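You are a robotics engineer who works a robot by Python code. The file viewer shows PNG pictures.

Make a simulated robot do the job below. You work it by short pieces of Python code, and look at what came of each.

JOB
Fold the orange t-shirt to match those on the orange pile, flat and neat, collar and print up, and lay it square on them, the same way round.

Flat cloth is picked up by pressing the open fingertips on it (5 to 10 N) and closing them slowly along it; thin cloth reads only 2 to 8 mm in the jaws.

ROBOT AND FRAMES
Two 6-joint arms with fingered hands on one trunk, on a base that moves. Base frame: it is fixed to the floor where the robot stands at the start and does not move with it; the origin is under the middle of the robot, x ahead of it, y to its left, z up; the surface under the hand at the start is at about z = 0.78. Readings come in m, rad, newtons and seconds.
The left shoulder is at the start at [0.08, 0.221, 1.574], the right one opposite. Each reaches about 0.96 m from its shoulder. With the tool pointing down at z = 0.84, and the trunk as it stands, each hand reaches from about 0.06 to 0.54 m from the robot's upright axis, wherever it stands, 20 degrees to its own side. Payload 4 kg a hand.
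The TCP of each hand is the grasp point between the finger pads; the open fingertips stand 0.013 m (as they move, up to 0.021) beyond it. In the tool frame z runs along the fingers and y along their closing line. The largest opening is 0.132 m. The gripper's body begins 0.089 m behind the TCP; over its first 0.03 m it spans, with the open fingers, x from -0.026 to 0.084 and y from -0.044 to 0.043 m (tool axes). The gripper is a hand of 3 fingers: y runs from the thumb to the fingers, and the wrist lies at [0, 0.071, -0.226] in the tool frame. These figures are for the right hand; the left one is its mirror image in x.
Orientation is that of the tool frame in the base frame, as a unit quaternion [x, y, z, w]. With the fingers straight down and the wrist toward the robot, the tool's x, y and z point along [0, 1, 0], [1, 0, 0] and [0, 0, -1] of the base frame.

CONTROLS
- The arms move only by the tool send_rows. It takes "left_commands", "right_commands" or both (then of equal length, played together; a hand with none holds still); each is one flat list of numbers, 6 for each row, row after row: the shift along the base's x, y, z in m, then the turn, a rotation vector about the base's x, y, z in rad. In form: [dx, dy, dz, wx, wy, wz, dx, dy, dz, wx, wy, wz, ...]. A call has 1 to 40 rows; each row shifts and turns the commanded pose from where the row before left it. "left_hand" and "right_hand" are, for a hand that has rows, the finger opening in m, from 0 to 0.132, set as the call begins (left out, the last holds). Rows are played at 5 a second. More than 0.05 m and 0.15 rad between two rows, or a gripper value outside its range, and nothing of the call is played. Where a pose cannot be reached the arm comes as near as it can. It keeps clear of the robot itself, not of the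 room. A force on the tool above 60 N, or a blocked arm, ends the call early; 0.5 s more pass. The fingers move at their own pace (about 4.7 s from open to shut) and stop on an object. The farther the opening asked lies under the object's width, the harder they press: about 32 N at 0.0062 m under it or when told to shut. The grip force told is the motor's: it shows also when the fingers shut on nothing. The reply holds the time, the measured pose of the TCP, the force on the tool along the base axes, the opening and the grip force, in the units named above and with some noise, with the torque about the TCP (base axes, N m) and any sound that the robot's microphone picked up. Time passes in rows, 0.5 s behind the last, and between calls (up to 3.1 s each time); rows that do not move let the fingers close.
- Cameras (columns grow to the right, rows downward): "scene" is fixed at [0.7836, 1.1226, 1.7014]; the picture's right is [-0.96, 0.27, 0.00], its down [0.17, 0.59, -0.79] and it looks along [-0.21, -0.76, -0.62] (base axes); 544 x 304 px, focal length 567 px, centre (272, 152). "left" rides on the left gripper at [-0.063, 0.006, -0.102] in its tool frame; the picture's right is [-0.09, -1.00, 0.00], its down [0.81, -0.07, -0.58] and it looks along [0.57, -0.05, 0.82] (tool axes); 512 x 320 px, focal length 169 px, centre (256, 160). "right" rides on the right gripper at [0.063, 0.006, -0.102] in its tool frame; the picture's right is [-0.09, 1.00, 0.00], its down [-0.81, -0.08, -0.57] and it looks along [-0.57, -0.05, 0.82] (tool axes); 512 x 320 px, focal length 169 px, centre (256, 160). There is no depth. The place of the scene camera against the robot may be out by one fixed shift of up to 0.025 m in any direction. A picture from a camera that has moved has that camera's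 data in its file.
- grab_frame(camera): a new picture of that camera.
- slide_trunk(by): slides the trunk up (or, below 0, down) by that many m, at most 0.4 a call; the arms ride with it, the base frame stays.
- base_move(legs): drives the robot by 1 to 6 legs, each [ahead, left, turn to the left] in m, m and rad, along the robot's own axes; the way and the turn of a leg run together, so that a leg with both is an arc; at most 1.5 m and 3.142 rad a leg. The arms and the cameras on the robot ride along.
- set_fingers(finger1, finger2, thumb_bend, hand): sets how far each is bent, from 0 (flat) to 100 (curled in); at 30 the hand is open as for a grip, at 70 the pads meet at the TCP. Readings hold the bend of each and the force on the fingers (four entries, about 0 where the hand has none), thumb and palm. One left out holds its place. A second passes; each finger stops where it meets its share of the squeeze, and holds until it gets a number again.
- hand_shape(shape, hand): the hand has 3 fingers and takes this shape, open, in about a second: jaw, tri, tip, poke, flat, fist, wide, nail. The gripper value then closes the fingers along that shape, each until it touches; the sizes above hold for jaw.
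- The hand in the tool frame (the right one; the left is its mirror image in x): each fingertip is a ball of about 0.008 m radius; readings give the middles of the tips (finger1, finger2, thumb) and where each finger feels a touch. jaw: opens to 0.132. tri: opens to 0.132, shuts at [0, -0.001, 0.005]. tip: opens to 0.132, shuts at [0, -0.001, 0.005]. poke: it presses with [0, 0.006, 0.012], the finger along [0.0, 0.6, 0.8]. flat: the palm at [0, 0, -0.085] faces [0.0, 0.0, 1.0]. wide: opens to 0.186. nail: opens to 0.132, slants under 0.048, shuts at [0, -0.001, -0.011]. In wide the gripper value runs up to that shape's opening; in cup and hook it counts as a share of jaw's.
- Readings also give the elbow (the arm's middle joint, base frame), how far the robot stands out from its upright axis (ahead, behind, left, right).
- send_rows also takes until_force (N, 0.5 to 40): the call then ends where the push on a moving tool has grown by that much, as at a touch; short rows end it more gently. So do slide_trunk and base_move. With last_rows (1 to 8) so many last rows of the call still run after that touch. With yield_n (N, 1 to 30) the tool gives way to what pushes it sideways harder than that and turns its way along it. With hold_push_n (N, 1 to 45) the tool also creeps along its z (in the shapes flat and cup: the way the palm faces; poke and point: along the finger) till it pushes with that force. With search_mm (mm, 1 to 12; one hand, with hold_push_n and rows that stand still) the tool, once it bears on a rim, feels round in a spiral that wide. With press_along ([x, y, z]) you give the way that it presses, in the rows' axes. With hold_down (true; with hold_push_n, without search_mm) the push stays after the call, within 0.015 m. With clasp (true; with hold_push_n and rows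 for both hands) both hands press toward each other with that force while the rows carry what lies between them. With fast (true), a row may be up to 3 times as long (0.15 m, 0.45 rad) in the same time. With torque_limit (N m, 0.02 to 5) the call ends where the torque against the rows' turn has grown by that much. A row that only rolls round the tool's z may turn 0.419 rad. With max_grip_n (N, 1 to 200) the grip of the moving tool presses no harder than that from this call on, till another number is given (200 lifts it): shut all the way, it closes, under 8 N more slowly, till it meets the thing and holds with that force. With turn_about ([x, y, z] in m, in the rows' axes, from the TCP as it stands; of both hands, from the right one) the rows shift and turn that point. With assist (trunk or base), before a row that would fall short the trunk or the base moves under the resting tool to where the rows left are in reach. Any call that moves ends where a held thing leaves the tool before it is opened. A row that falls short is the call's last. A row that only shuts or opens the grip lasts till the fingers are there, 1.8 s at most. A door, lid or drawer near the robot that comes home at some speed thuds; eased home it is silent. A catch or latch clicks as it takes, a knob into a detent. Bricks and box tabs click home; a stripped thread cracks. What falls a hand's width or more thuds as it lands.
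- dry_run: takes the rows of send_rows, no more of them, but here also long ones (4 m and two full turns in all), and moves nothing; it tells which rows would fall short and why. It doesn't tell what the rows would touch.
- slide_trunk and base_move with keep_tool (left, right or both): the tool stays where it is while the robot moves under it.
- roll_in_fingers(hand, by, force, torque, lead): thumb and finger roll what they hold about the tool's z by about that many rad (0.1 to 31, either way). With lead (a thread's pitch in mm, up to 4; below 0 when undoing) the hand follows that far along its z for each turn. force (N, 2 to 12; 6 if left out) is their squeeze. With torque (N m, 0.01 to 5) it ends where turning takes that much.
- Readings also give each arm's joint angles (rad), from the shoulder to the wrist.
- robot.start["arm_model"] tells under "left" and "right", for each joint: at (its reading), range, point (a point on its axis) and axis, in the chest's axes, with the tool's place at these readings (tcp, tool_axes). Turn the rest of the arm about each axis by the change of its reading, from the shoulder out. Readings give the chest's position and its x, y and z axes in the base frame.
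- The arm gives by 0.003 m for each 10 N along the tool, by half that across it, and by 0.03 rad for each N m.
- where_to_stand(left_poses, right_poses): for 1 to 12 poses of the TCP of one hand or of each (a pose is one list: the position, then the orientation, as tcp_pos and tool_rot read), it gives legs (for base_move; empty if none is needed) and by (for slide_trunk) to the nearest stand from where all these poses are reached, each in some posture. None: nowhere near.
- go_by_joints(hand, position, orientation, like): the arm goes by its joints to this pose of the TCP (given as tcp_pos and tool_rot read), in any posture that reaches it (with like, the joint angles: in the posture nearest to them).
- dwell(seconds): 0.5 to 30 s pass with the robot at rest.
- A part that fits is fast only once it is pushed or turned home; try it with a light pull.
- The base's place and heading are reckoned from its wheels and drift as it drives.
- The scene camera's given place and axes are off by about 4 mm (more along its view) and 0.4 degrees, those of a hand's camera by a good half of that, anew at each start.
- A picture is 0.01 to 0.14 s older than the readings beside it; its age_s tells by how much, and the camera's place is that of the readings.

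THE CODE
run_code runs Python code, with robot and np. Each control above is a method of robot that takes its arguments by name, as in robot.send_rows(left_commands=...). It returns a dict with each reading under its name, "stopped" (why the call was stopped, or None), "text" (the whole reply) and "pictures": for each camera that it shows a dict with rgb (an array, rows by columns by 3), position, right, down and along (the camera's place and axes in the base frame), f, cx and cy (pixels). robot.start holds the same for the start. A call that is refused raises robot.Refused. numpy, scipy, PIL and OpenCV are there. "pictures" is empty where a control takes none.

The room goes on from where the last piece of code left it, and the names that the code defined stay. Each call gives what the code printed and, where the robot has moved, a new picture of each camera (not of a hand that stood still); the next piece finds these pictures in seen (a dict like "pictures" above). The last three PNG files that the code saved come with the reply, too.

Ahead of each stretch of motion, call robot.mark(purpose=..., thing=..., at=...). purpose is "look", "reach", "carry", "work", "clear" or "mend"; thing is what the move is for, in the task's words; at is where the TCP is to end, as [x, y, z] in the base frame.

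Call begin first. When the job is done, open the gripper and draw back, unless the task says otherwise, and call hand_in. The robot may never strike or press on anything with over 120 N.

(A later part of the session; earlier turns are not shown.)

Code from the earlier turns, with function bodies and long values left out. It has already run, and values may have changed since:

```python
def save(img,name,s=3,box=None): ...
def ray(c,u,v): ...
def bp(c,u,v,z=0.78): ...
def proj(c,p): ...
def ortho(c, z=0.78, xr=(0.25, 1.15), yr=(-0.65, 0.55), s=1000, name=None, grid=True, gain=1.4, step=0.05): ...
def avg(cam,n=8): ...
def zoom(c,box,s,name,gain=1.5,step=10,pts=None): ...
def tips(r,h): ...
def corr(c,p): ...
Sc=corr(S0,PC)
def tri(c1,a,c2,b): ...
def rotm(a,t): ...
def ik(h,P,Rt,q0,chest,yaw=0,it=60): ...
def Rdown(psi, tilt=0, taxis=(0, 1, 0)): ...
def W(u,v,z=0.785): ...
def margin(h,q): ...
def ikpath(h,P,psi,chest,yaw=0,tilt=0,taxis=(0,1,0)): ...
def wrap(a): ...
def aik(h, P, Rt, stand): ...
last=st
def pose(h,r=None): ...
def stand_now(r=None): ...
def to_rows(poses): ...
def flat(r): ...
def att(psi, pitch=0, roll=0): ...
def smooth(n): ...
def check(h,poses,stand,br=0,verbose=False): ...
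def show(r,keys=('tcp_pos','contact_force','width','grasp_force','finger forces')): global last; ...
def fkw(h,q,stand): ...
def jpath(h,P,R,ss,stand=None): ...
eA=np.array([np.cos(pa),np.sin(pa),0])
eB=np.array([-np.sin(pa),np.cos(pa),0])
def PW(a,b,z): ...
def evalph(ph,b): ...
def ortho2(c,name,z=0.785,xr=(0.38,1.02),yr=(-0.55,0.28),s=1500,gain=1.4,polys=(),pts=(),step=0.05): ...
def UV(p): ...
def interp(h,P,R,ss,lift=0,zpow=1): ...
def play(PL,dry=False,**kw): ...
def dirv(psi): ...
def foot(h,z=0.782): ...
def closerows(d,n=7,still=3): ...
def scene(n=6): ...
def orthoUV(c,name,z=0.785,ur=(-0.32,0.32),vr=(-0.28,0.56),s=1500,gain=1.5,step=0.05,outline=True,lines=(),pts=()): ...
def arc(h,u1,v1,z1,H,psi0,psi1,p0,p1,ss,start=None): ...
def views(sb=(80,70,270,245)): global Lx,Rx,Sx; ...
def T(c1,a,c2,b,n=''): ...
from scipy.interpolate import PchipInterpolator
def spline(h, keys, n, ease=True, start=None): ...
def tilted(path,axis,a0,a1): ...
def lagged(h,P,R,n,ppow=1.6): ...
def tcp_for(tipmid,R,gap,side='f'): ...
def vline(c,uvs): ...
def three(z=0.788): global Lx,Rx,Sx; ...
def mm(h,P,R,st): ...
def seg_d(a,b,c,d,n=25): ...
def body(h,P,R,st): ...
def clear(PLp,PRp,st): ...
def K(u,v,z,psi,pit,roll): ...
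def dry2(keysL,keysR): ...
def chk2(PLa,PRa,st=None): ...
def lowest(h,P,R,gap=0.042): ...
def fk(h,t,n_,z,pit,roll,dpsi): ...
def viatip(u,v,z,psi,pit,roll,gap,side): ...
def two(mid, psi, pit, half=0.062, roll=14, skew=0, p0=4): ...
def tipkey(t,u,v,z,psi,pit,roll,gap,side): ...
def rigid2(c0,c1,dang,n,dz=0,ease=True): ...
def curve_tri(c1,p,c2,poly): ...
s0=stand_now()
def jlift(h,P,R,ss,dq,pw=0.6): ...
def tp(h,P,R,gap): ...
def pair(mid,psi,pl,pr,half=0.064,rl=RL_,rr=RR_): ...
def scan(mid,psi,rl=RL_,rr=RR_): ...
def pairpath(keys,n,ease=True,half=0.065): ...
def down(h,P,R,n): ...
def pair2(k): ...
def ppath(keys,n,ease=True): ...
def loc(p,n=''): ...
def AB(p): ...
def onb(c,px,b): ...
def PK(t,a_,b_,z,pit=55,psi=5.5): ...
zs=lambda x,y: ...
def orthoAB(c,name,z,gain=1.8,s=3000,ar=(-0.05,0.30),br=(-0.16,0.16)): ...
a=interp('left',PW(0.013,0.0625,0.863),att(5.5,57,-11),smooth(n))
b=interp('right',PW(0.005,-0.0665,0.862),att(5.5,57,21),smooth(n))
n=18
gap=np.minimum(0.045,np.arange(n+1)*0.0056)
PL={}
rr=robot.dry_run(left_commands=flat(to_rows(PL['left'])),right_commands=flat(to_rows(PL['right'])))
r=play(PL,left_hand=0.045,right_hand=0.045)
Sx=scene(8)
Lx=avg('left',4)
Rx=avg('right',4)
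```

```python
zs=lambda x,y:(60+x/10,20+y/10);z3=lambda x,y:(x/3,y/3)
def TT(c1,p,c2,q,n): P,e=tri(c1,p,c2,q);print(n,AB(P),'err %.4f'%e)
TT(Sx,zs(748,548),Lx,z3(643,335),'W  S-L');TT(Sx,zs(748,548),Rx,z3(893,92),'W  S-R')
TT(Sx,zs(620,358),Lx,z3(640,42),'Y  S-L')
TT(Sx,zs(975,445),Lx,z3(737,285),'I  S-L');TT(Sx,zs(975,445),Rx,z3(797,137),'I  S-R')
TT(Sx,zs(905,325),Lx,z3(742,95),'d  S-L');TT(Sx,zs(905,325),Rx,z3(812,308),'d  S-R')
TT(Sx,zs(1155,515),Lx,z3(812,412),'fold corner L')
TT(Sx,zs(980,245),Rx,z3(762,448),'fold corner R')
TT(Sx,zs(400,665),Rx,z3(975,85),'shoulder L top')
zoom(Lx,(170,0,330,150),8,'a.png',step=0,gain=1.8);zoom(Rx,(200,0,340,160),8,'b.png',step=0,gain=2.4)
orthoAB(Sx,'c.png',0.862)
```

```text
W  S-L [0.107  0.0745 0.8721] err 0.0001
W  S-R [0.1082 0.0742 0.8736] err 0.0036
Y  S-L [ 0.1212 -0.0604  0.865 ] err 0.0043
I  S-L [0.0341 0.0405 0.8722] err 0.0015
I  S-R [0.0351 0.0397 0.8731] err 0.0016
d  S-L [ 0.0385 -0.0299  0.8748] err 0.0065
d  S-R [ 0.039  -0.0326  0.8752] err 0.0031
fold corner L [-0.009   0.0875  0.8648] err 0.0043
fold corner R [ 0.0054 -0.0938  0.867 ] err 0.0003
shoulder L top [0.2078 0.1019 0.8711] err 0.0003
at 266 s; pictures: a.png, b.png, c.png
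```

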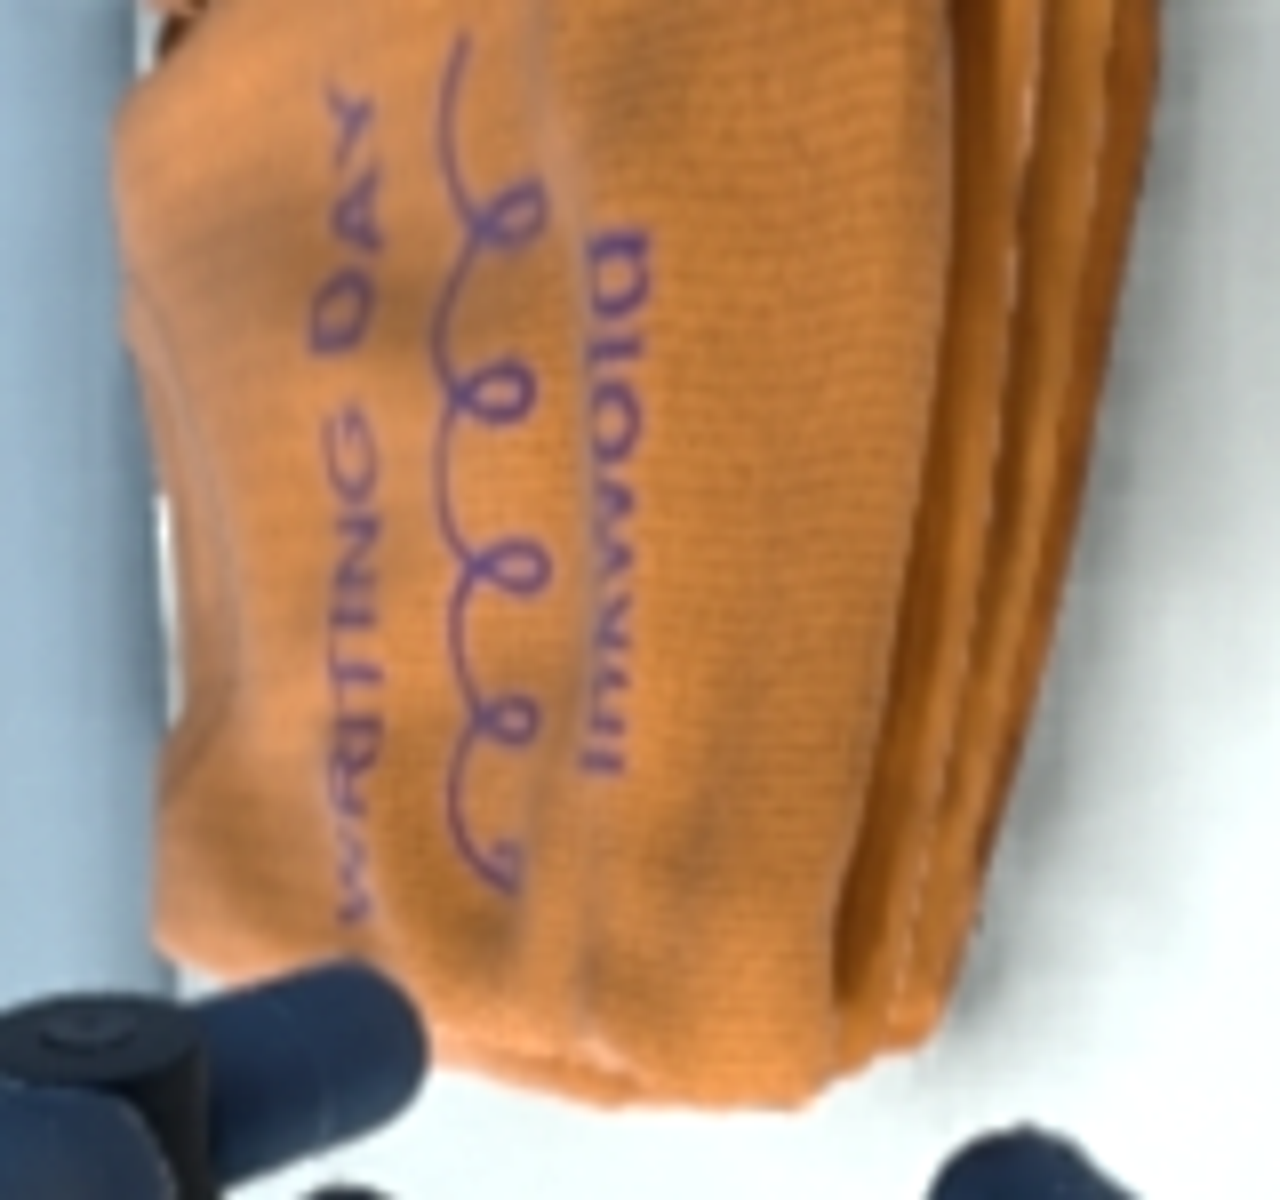

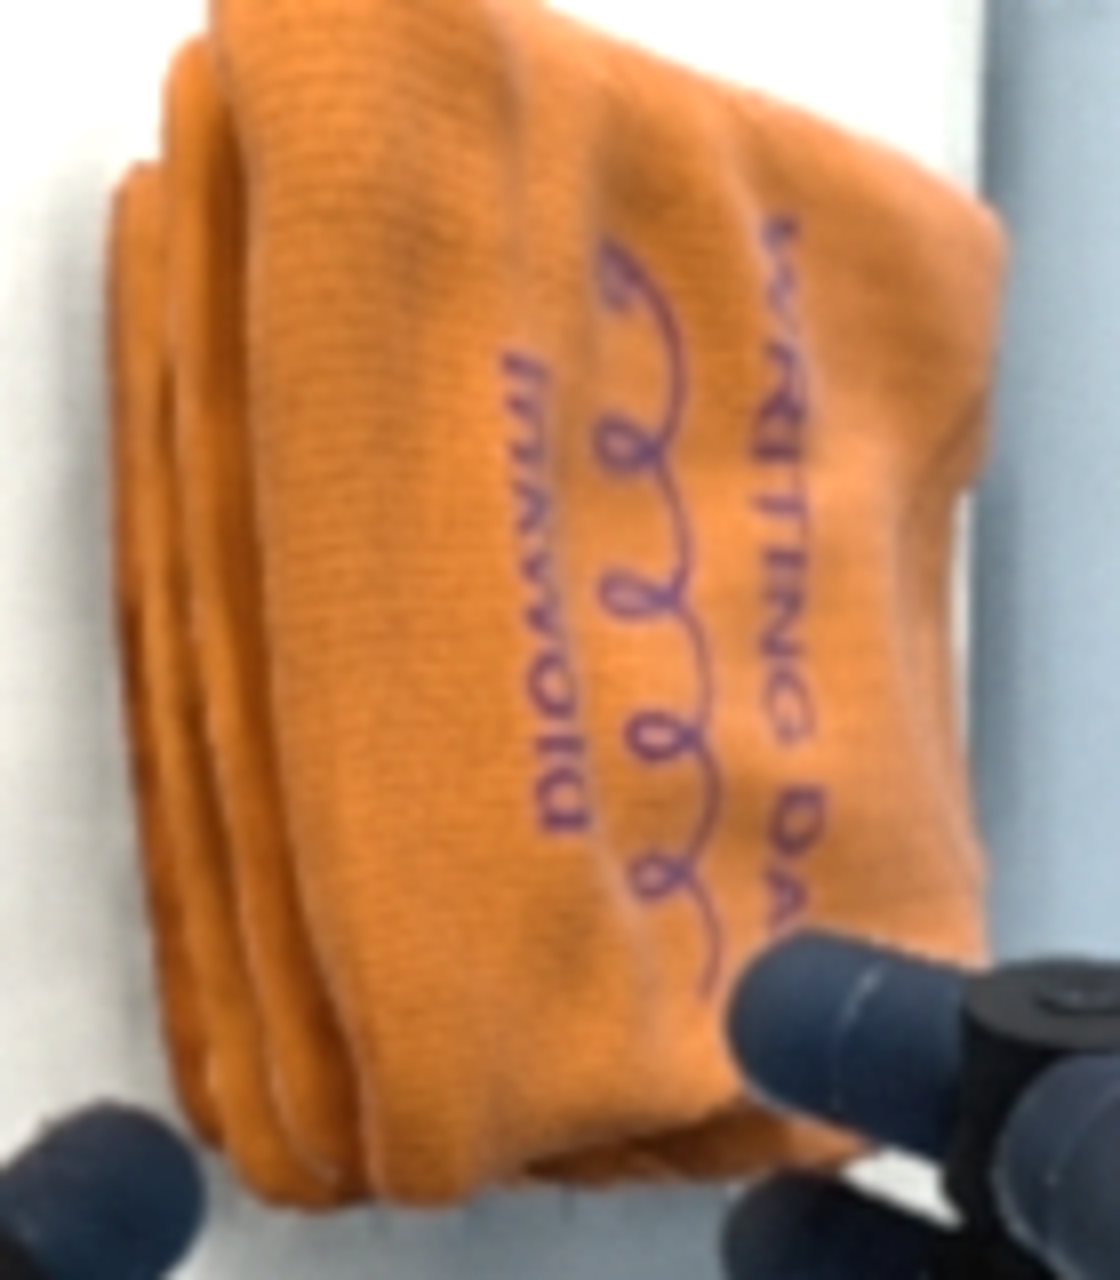

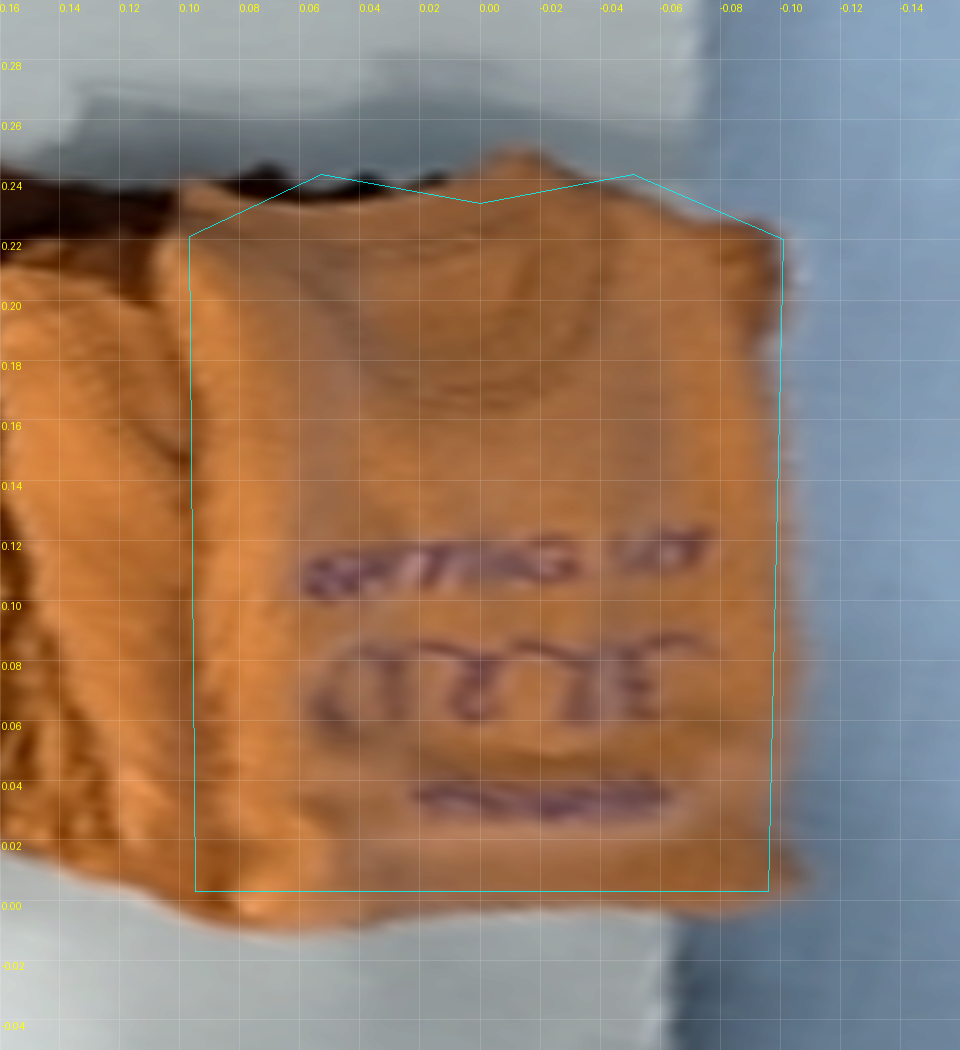

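```python
def ct(c1,p,c2,poly):
    poly=np.array(poly,float);best=None
    for a_,b_ in zip(poly[:-1],poly[1:]):
        for s in np.linspace(0,1,40):
            P,e=tri(c1,p,c2,tuple(a_+(b_-a_)*s))
            if best is None or e<best[1]: best=(P,e)
    print(np.round(p,1),AB(best[0]),'err %.4f'%best[1])
low=[zs(*p) for p in[(440,818),(520,792),(620,765),(720,735),(820,698),(900,660),(970,620),(1040,590)]]
z8=lambda x,y:(170+x/8,y/8)
for p in[(425,1055),(500,1078),(610,1105)]: ct(Lx,z8(*p),Sx,low)
print('left cam at',AB(Lx['position']),'right cam at',AB(Rx['position']))
for p in[(165,950),(240,978),(425,1055),(610,1105),(800,1108),(935,1045)]: print(p,[AB(bp(Lx,*z8(*p),z)).tolist() for z in(0.835,0.85,0.865)])
z9=lambda x,y:(200+x/8,y/8)
for p in[(860,1160),(790,1165),(620,1185),(430,1208),(290,1208)]: print(p,[AB(bp(Rx,*z9(*p),z)).tolist() for z in(0.835,0.85,0.865)])
zoom(Sx,(70,35,190,120),12,'a.png',step=0,gain=2.2);zoom(Sc,(70,35,190,120),12,'b.png',step=0,gain=2.2)
```

```text
[223.1 131.9] [0.1253 0.1176 0.8401] err 0.0001
[232.5 134.8] [0.0901 0.1136 0.8453] err 0.0001
[246.2 138.1] [0.0425 0.1052 0.8564] err 0.0001
left cam at [-0.142   0.0267  1.0366] right cam at [-0.1511 -0.0513  1.0426]
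(165, 950) [[0.268, 0.1199, 0.835], [0.2375, 0.1129, 0.85], [0.207, 0.106, 0.865]]
(240, 978) [[0.2226, 0.1192, 0.835], [0.1955, 0.1123, 0.85], [0.1683, 0.1055, 0.865]]
(425, 1055) [[0.1324, 0.12, 0.835], [0.112, 0.1131, 0.85], [0.0916, 0.1061, 0.865]]
(610, 1105) [[0.0645, 0.1145, 0.835], [0.0492, 0.108, 0.85], [0.0338, 0.1015, 0.865]]
(800, 1108) [[0.0122, 0.1008, 0.835], [0.0007, 0.0953, 0.85], [-0.0108, 0.0898, 0.865]]
(935, 1045) [[-0.0155, 0.0817, 0.835], [-0.0249, 0.0776, 0.85], [-0.0343, 0.0735, 0.865]]
(860, 1160) [[0.202, -0.1225, 0.835], [0.1765, -0.1173, 0.85], [0.151, -0.1122, 0.865]]
(790, 1165) [[0.1657, -0.1178, 0.835], [0.1428, -0.1129, 0.85], [0.1199, -0.1081, 0.865]]
(620, 1185) [[0.0938, -0.1103, 0.835], [0.0761, -0.106, 0.85], [0.0584, -0.1018, 0.865]]
(430, 1208) [[0.0328, -0.1041, 0.835], [0.0195, -0.1003, 0.85], [0.0062, -0.0965, 0.865]]
(290, 1208) [[-0.0026, -0.0973, 0.835], [-0.0133, -0.0939, 0.85], [-0.0241, -0.0906, 0.865]]
at 266 s; pictures: a.png, b.png
```

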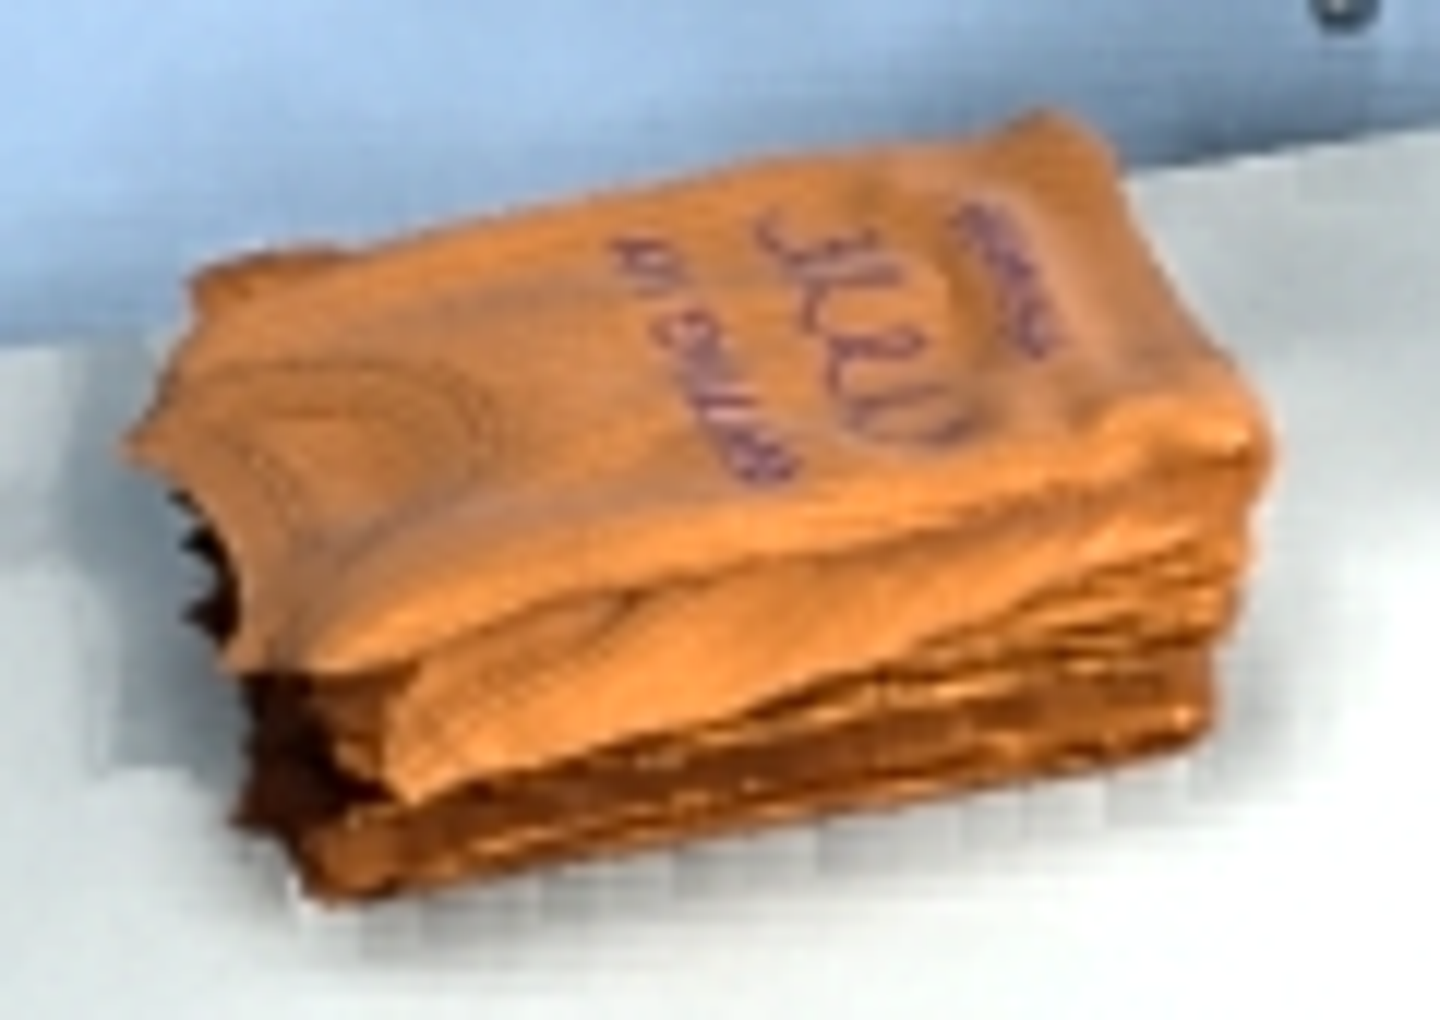

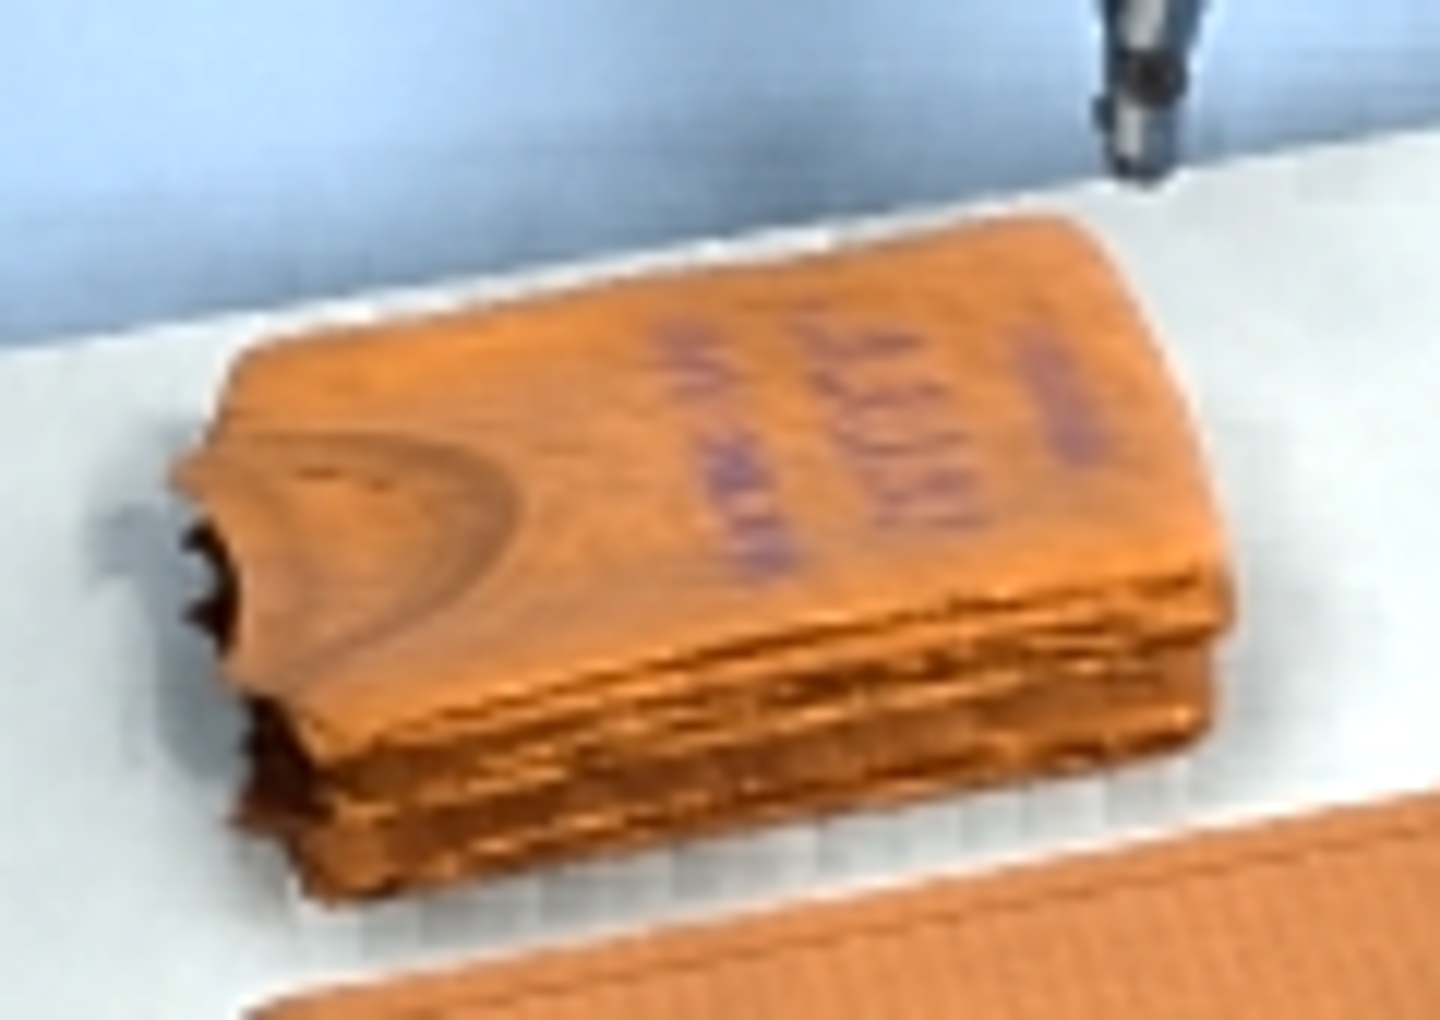

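```python
zoom(Sx,(160,0,260,60),14,'a.png',step=10,gain=2.0)
P,R=pose('left')
def onplane(c,px,P,R):
    d=ray(c,*px);n_=R[:,0];t=((P-c['position'])@n_)/(d@n_);return R.T@(c['position']+t*d-P)
print('thumb tip px',proj(Sx,tips(last,'left')[2]))
# table edge / wall foot seen by the right camera
print([AB(bp(Rx,*z3(*p),0.782)).tolist() for p in((80,905),(320,798),(545,695),(915,520))],[bp(Rx,*z3(*p),0.782).round(3).tolist() for p in((80,905),(545,695),(915,520))])
for cz in (1.535,1.50,1.48,1.46,1.44):
    stn=s0[:3]+(cz,)
    for pit in (45,52,60):
        out=[]
        for bl,br,z in((0.14,-0.143,0.835),(0.102,-0.105,0.853)):
            l=(tcp_for(PW(0.195,bl,z),att(5.5,pit,0),0.045,'t'),att(5.5,pit,0));rr_=(tcp_for(PW(0.195,br,z),att(5.5,pit,0),0.045,'t'),att(5.5,pit,0))
            c=clear(l,rr_,stn);o=aik('left',*l,stn);out.append('%.3f %s %.2f %.2f D %.3f'%(c+(o[0][4] if o else 9,)))
        print(cz,pit,' | '.join(out))
```

```text
thumb tip px [198.8297  44.9358]
[[-0.2391, -0.2092, 0.782], [-0.1785, -0.2125, 0.782], [-0.0876, -0.2159, 0.782], [0.2763, -0.2239, 0.782]] [[0.459, -0.656, 0.782], [0.61, -0.648, 0.782], [0.974, -0.621, 0.782]]
1.535 45 -9.000 reach False False -9.00 -9.00 D 9.000 | -9.000 reach False False -9.00 -9.00 D 9.000
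1.535 52 -9.000 reach False False -9.00 -9.00 D 9.000 | -9.000 reach False False -9.00 -9.00 D 9.000
1.535 60 -9.000 reach False False -9.00 -9.00 D 9.000 | -9.000 reach False True -9.00 -9.00 D 9.000
1.5 45 -9.000 reach False False -9.00 -9.00 D 9.000 | -9.000 reach False True -9.00 -9.00 D 9.000
1.5 52 -9.000 reach False False -9.00 -9.00 D 9.000 | -9.000 reach False True -9.00 -9.00 D 9.000
1.5 60 -9.000 reach False True -9.00 -9.00 D 9.000 | -9.000 reach False True -9.00 -9.00 D 9.000
1.48 45 -9.000 reach False False -9.00 -9.00 D 9.000 | -9.000 reach False True -9.00 -9.00 D 9.000
1.48 52 0.107 cam-cam 0.37 0.47 D 0.718 | -9.000 reach False True -9.00 -9.00 D 9.000
1.48 60 0.107 cam-cam 0.43 0.60 D 0.715 | -9.000 reach False True -9.00 -9.00 D 9.000
1.46 45 0.107 cam-cam 0.48 0.47 D 0.713 | -9.000 reach False True -9.00 -9.00 D 9.000
1.46 52 0.107 cam-cam 0.59 0.64 D 0.706 | -9.000 reach False True -9.00 -9.00 D 9.000
1.46 60 0.107 cam-cam 0.63 0.74 D 0.703 | 0.031 cam-cam 0.36 0.85 D 0.718
1.44 45 0.107 cam-cam 0.63 0.63 D 0.702 | 0.031 cam-cam 0.33 0.58 D 0.719
1.44 52 0.107 cam-cam 0.72 0.77 D 0.695 | 0.031 cam-cam 0.51 0.66 D 0.711
1.44 60 0.107 cam-cam 0.76 0.85 D 0.691 | 0.031 cam-cam 0.57 0.78 D 0.707
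at 266 s; pictures: a.png
```

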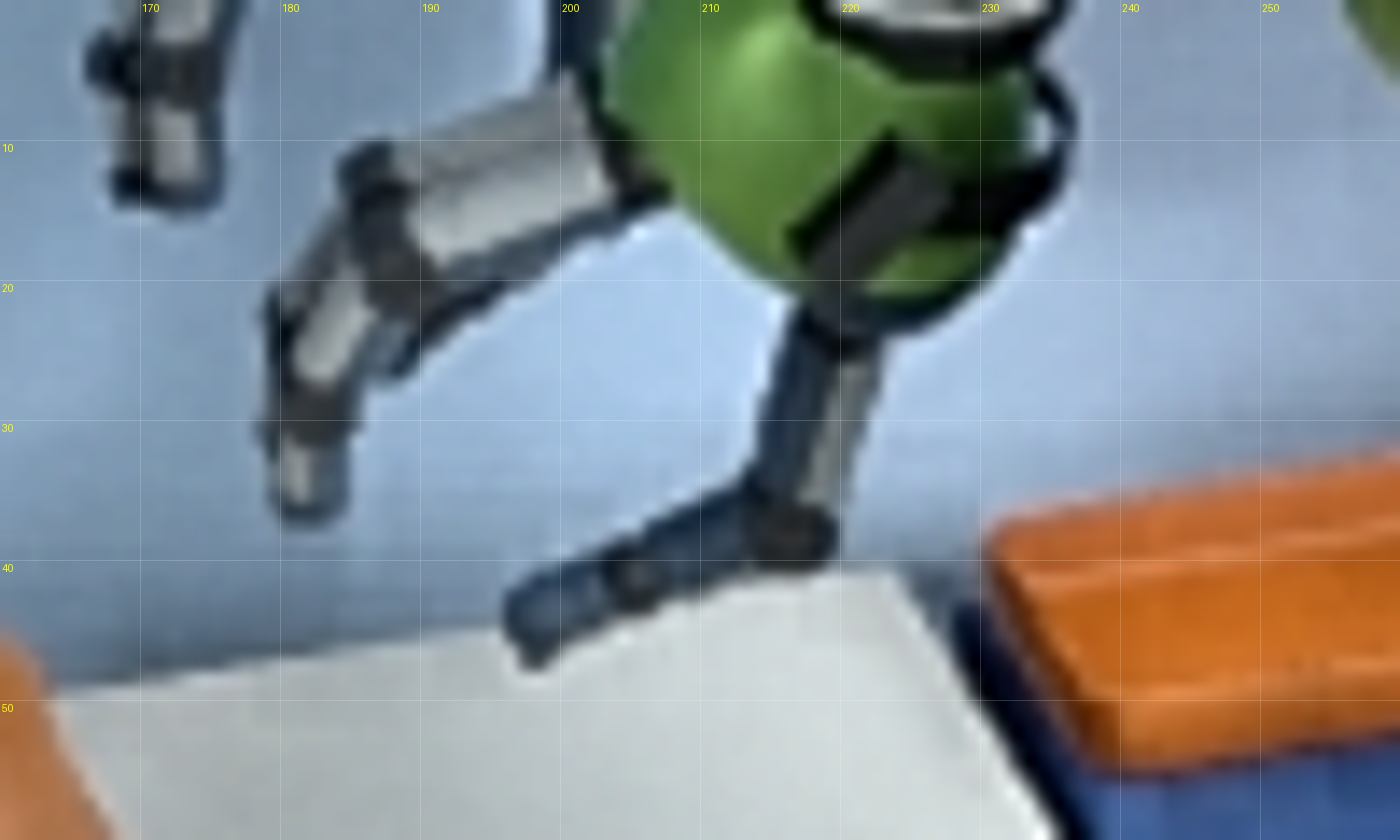

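```python
P,R=pose('left')
tp_=onplane(Sx,(198.3,43.8),P,R);kn=onplane(Sx,(216.3,37.3),P,R);print(tp_,kn)
d=kn-tp_;pit0=90-np.degrees(np.arctan2(-d[1],-d[2]));print('level pitch',pit0,'len',np.linalg.norm(d))
PIT=52
def thumb_pose(a_,b_,z,rl=0,pit=None):
    R=att(5.5,pit or PIT,rl);return (tcp_for(PW(a_,b_,z),R,0.045,'t'),R)
n=16
UL=thumb_pose(0.195,0.146,0.94);UR=thumb_pose(0.195,-0.147,0.94)
a=interp('left',*UL,smooth(n));b=interp('right',*UR,smooth(n));chk2(a,b)
print([round(aik(h,*x,stand_now())[0][4],3) for h,x in(('left',UL),('right',UR))])
bb=body('right',*UR,stand_now());print('right wrist',AB(bb['caps']['fore'][1]),'elbow',AB(bb['caps']['fore'][0]))
print(min(lowest('left',*x,0.045) for x in a),min(lowest('right',*x,0.045) for x in b))
print(robot.dry_run(left_commands=flat(to_rows(a)),right_commands=flat(to_rows(b)))['text'])
```

```text
[ 0.     -0.0281  0.0031] [-0.     -0.0542 -0.0455]
level pitch 61.79432223791401 len 0.055210028458727314
clear min 0.031 cam-cam at 0 | margins L 0.57 R 0.16
   L max step 0.023 m 0.018 rad
   R max step 0.023 m 0.030 rad
[np.float64(0.685), np.float64(0.686)]
right wrist [ 0.0768 -0.147   1.1608] elbow [-0.1979  0.0418  1.2463]
0.9208340375796006 0.9216830792188931
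every row is in reach
left fingertips at the last pose, as now bent (base frame): [[0.898, -0.27, 0.987], [0.895, -0.246, 0.987], [0.858, -0.261, 0.937]]
right fingertips at the last pose, as now bent (base frame): [[0.923, -0.537, 0.988], [0.926, -0.561, 0.988], [0.885, -0.553, 0.938]]
at 266 s; pictures: scene
```

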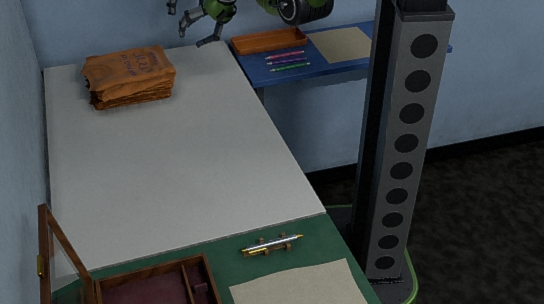

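```python
PIT=58
UL=thumb_pose(0.195,0.142,0.94);UR=thumb_pose(0.195,-0.142,0.94,-4)
a=interp('left',*UL,smooth(14));b=interp('right',*UR,smooth(14));chk2(a,b)
print('right wrist',AB(body('right',*UR,stand_now())['caps']['fore'][1]))
robot.mark(purpose='reach',thing='sides of the folded orange t-shirt',at=[float(x) for x in UL[0]-[0,0,0.105]])
r=play({'left':a,'right':b})
Sx=scene(4);Lx=avg('left',4);Rx=avg('right',4)
print(AB(Lx['position']),AB(Rx['position']))
zoom(Lx,(0,0,512,320),3,'a.png',step=0,gain=1.7)
zoom(Rx,(0,0,512,320),3,'b.png',step=0,gain=2.4)
```

```text
clear min 0.031 cam-cam at 0 | margins L 0.58 R 0.16
   L max step 0.025 m 0.027 rad
   R max step 0.026 m 0.044 rad
right wrist [ 0.0548 -0.126   1.1469]
t 269.0 stopped: None | base [0.2243, -0.0563, -0.193] chest [0.2264, -0.0591, 1.5351]
   left tcp_pos=[0.871, -0.2638, 0.9675] contact_force=[-0.6, 1.5, -0.1] width=0.0446 grasp_force=0.1 finger forces=[0.0, 0.1, 0.0, 0.0, 0.0, 0.0]
   right tcp_pos=[0.8977, -0.5457, 0.9675] contact_force=[-0.8, 0.2, -1.4] width=0.046 grasp_force=0.0 finger forces=[0.1, 0.0, 0.0, 0.1, 0.0, 0.1]
[0.1258 0.079  1.0264] [ 0.129  -0.0715  1.0253]
at 269 s; pictures: scene, right, left, a.png, b.png
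```

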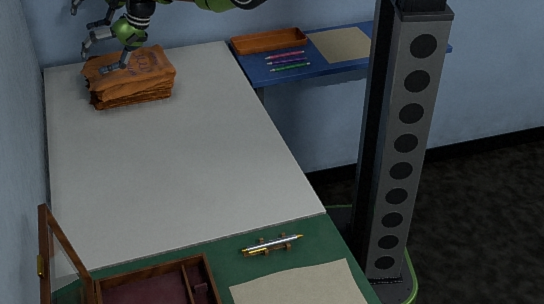

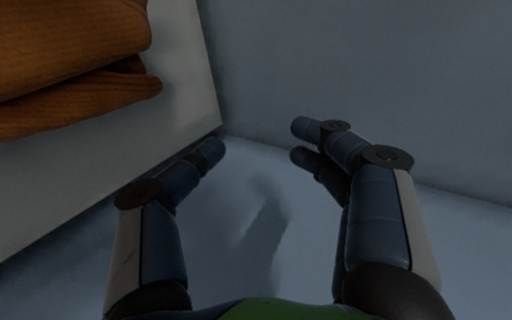

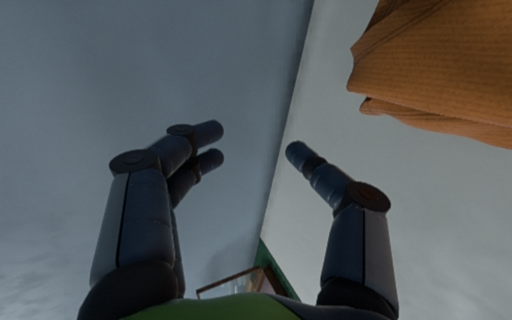

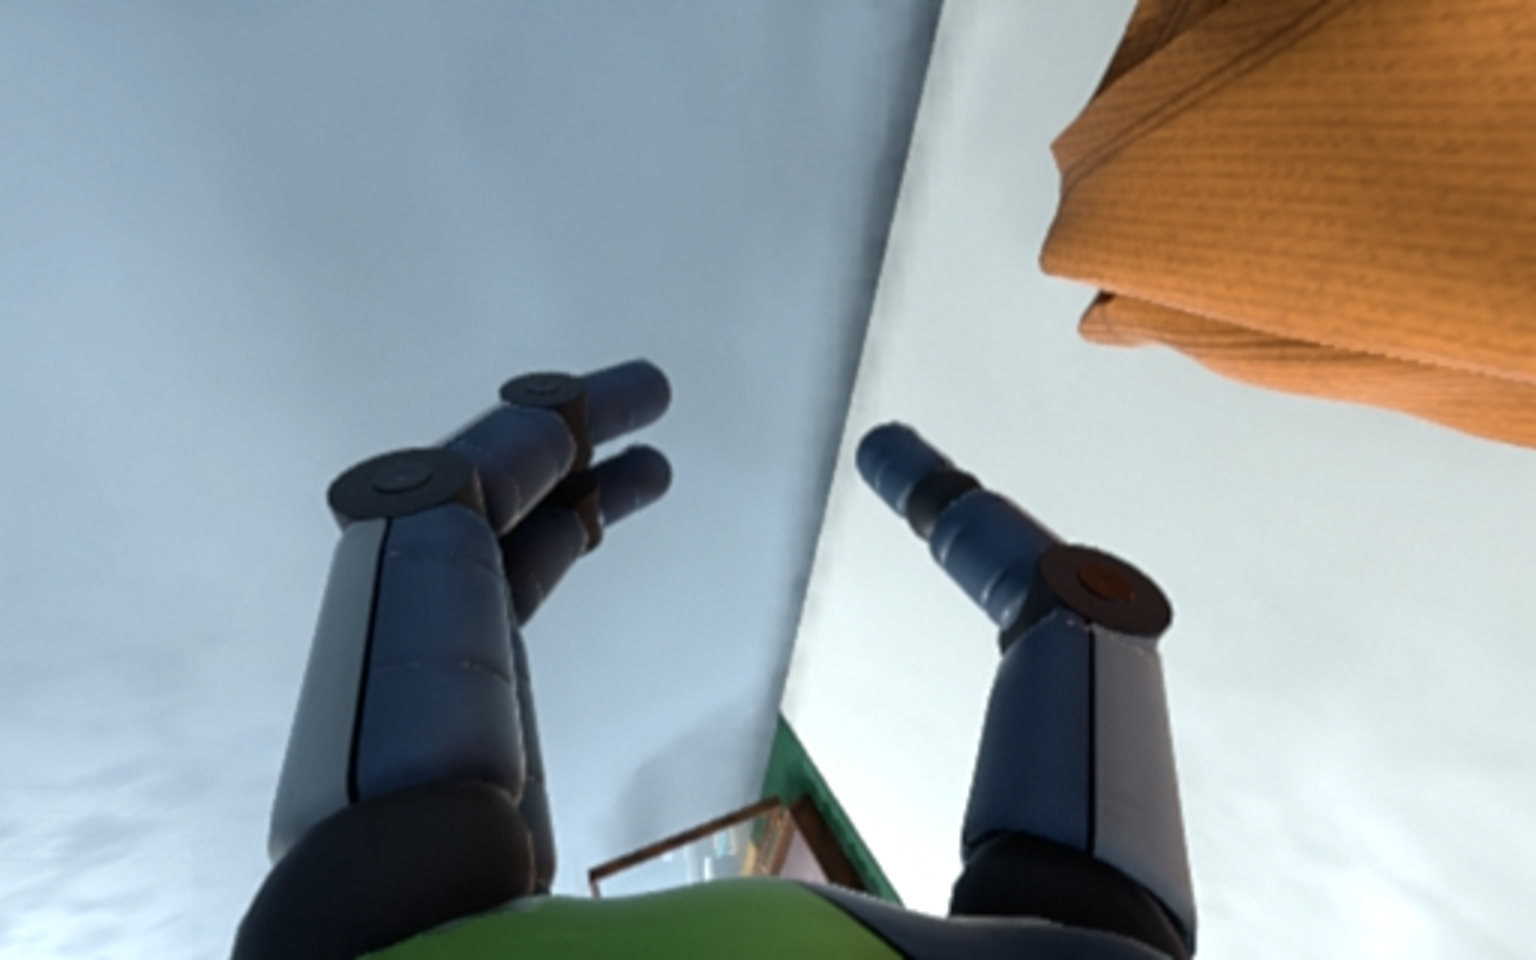

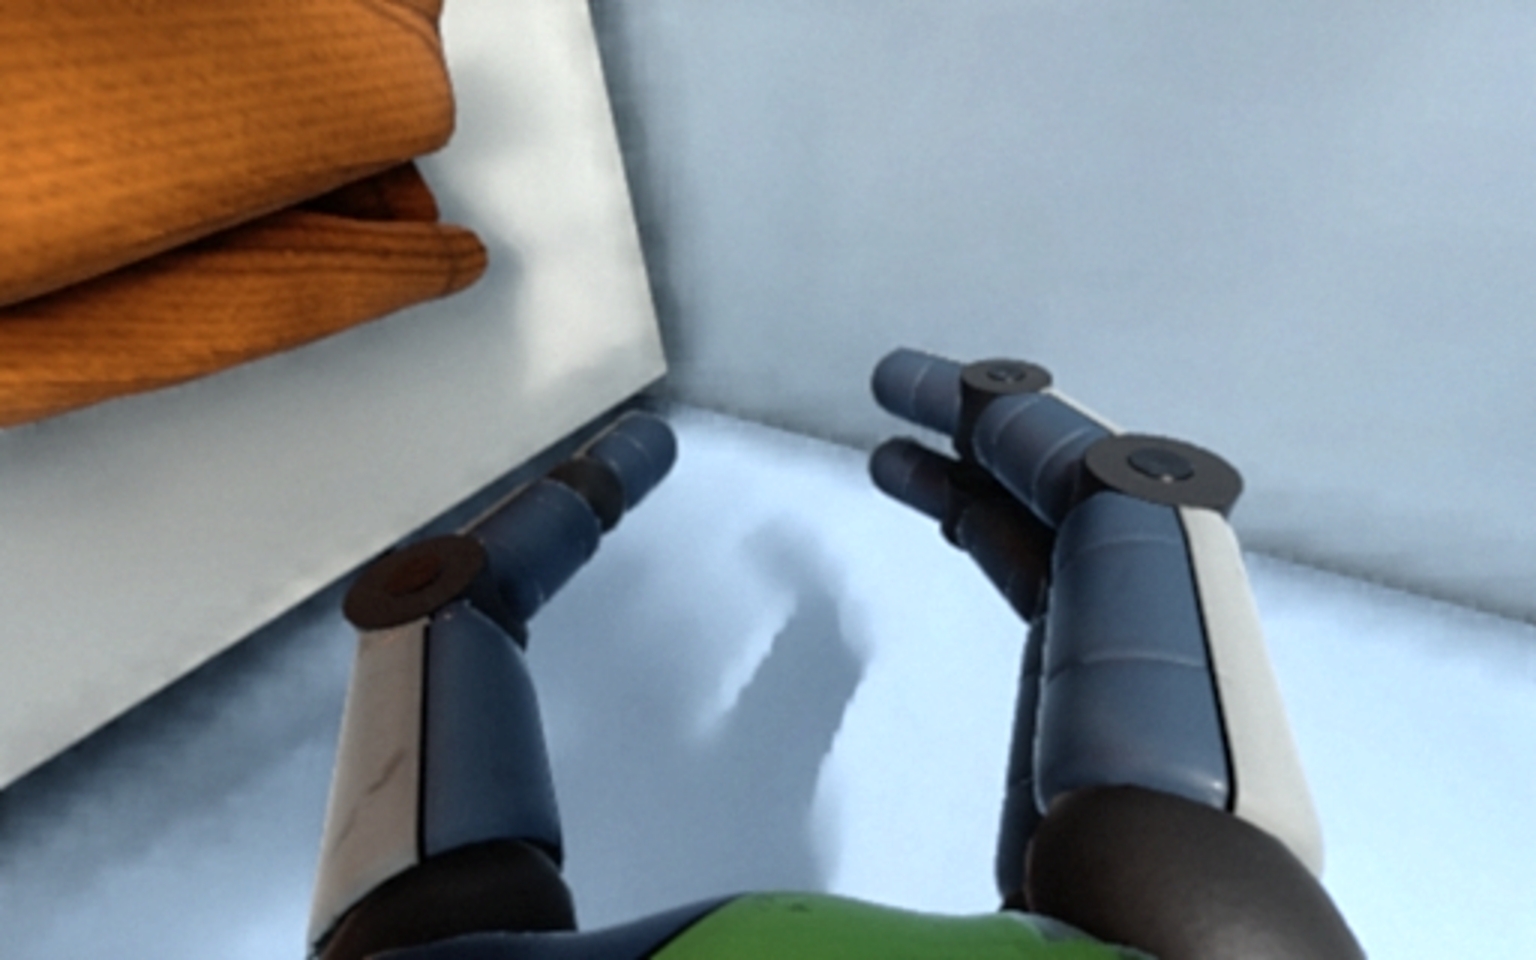

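```python
Lu,Ru,Su=Lx,Rx,Sx
for nme,c,pts in(('L hem',Lx,[(1080,332),(1160,345),(1260,388),(1390,410),(1535,450)]),('L top',Lx,[(1052,148),(1043,268),(1300,338),(1535,382)]),('R hem',Rx,[(487,258),(440,295),(300,345),(150,392),(1,428)]),('R top',Rx,[(450,140),(250,215),(1,305)])):
    for p in pts: print(nme,p,[AB(bp(c,*z3(*p),z))[:2].tolist() for z in(0.83,0.845,0.86,0.875)])
TT(Sx,zs(445,818),Lx,z3(1080,332),'hem corner L');TT(Sx,zs(425,770),Lx,z3(1080,332),'hem corner L2')
TT(Sx,zs(355,700),Lx,z3(1043,268),'shoulder L');TT(Sx,zs(285,700),Lx,z3(1052,148),'tip L')
TT(Sx,zs(258,385),Rx,z3(487,255),'hem corner R')
orthoAB(Lx,'a.png',0.84,1.8,ar=(0.08,0.28),br=(0.02,0.16),s=5000);orthoAB(Rx,'b.png',0.85,2.6,ar=(0.08,0.28),br=(-0.16,-0.02),s=5000)
```

```text
L hem (1080, 332) [[0.2166, 0.13], [0.2097, 0.1261], [0.2027, 0.1222], [0.1958, 0.1183]]
L hem (1160, 345) [[0.1911, 0.1256], [0.1861, 0.1221], [0.1811, 0.1185], [0.1761, 0.115]]
L hem (1260, 388) [[0.1622, 0.128], [0.1594, 0.1243], [0.1566, 0.1205], [0.1538, 0.1168]]
L hem (1390, 410) [[0.1372, 0.123], [0.1364, 0.1196], [0.1355, 0.1163], [0.1346, 0.1129]]
L hem (1535, 450) [[0.1144, 0.1217], [0.1153, 0.1184], [0.1162, 0.1152], [0.117, 0.1119]]
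L top (1052, 148) [[0.2522, 0.0767], [0.2426, 0.0769], [0.2329, 0.0771], [0.2233, 0.0772]]
L top (1043, 268) [[0.2392, 0.1134], [0.2305, 0.1107], [0.2219, 0.1081], [0.2132, 0.1055]]
L top (1300, 338) [[0.1613, 0.1129], [0.1586, 0.1103], [0.1559, 0.1077], [0.1531, 0.1052]]
L top (1535, 382) [[0.1223, 0.109], [0.1226, 0.1067], [0.1228, 0.1044], [0.1231, 0.1021]]
R hem (487, 258) [[0.2404, -0.1162], [0.2318, -0.1128], [0.2233, -0.1093], [0.2147, -0.1059]]
R hem (440, 295) [[0.2184, -0.1222], [0.2115, -0.1183], [0.2047, -0.1144], [0.1978, -0.1105]]
R hem (300, 345) [[0.1744, -0.1215], [0.1709, -0.1177], [0.1674, -0.1138], [0.1639, -0.11]]
R hem (150, 392) [[0.1414, -0.1196], [0.1404, -0.1159], [0.1395, -0.1122], [0.1385, -0.1085]]
R hem (1, 428) [[0.1184, -0.1163], [0.1192, -0.1128], [0.12, -0.1094], [0.1208, -0.106]]
R top (450, 140) [[0.2447, -0.0803], [0.2358, -0.0796], [0.2269, -0.0789], [0.2181, -0.0783]]
R top (250, 215) [[0.1826, -0.0887], [0.1785, -0.0874], [0.1744, -0.086], [0.1703, -0.0847]]
R top (1, 305) [[0.1337, -0.0948], [0.1333, -0.093], [0.133, -0.0912], [0.1326, -0.0894]]
hem corner L [0.2088 0.1284 0.8384] err 0.0073
hem corner L2 [0.2076 0.1247 0.8504] err 0.0007
shoulder L [0.2205 0.107  0.8651] err 0.0027
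tip L [0.239  0.0767 0.8518] err 0.0014
hem corner R [ 0.2264 -0.1096  0.8537] err 0.0016
at 269 s; pictures: a.png, b.png
```

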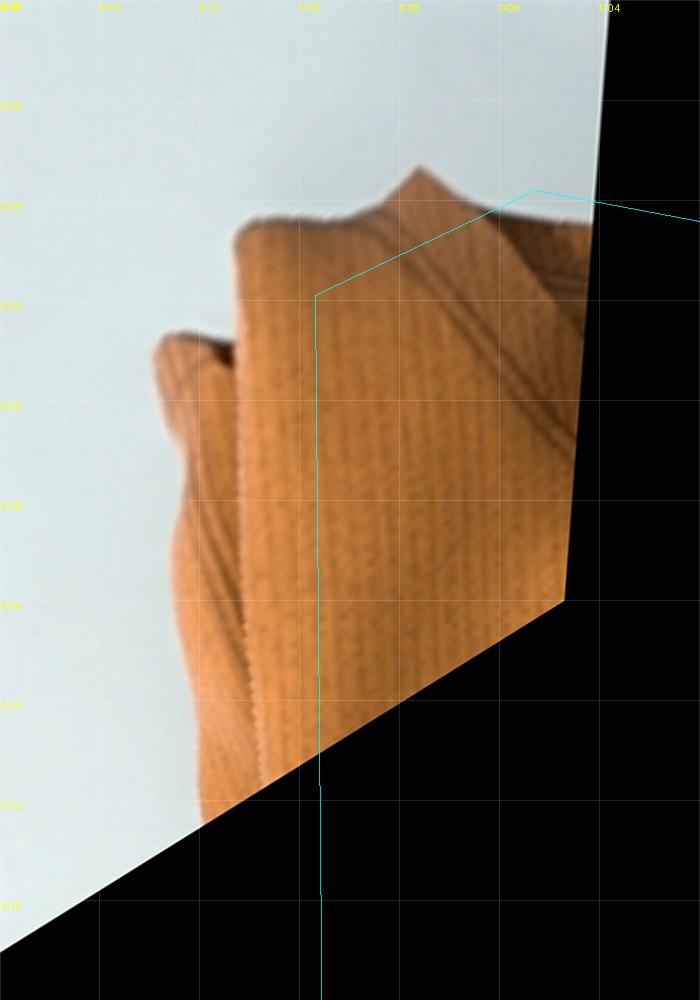

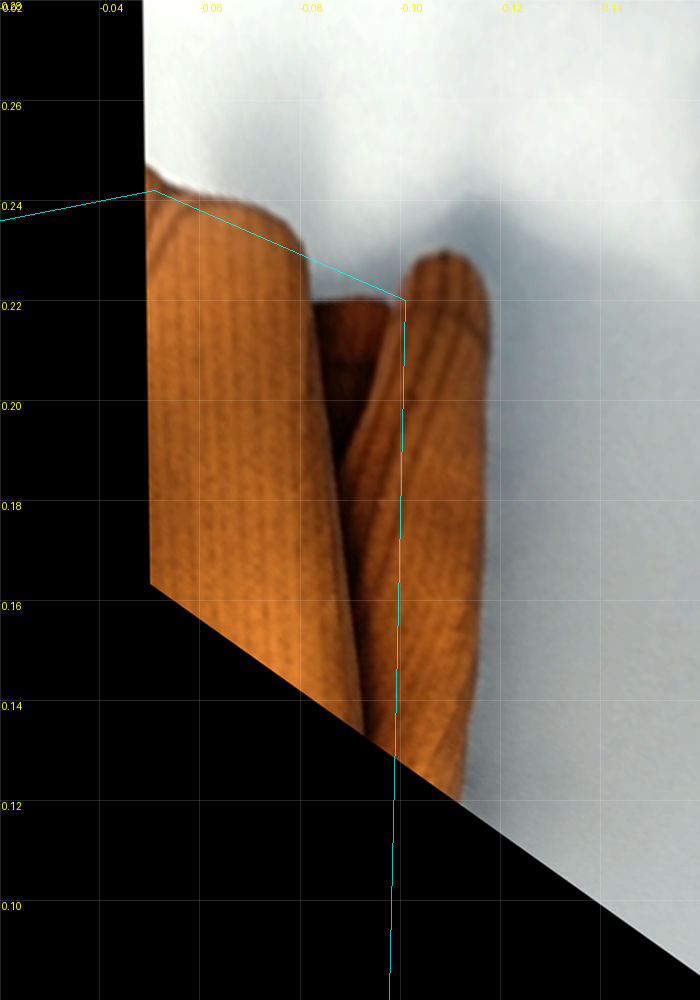

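```python
for cz in (1.465,1.455,1.445,1.435):
    stn=s0[:3]+(cz,);out=[]
    for rl in (0,-5,-10):
        l=thumb_pose(0.195,0.085,0.854,rl);rr_=thumb_pose(0.2,-0.08,0.855,0)
        c=clear(l,rr_,stn);o=aik('left',*l,stn);out.append('%.3f %s %.2f %.2f D %.3f'%(c+(o[0][4] if o else 9,)))
    print(cz,' | '.join(out), clear(UL,UR,stn))
```

```text
1.465 -9.000 reach False True -9.00 -9.00 D 9.000 | -0.000 cam-cam 0.31 0.82 D 0.719 | 0.011 cam-cam 0.56 0.82 D 0.708 (np.float64(0.10061047534032905), 'cam-cam', np.float64(0.5401833091438846), np.float64(0.6111868568408452))
1.455 -9.000 reach False True -9.00 -9.00 D 9.000 | -0.000 cam-cam 0.46 0.79 D 0.714 | 0.011 cam-cam 0.64 0.79 D 0.702 (np.float64(0.10061047534032905), 'cam-cam', np.float64(0.5116449697154515), np.float64(0.5826467088027765))
1.445 -9.000 reach False True -9.00 -9.00 D 9.000 | -0.000 cam-cam 0.55 0.75 D 0.708 | 0.011 cam-cam 0.70 0.75 D 0.696 (np.float64(0.10061047534032905), 'cam-cam', np.float64(0.4837008374882088), np.float64(0.5545835662591154))
1.435 -0.011 cam-cam 0.40 0.72 D 0.717 | -0.000 cam-cam 0.63 0.72 D 0.703 | 0.011 cam-cam 0.76 0.72 D 0.691 (np.float64(0.10061047534032905), 'cam-cam', np.float64(0.45629557773328), np.float64(0.52695734017533))
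at 269 s; pictures: none, as the robot has not moved
```

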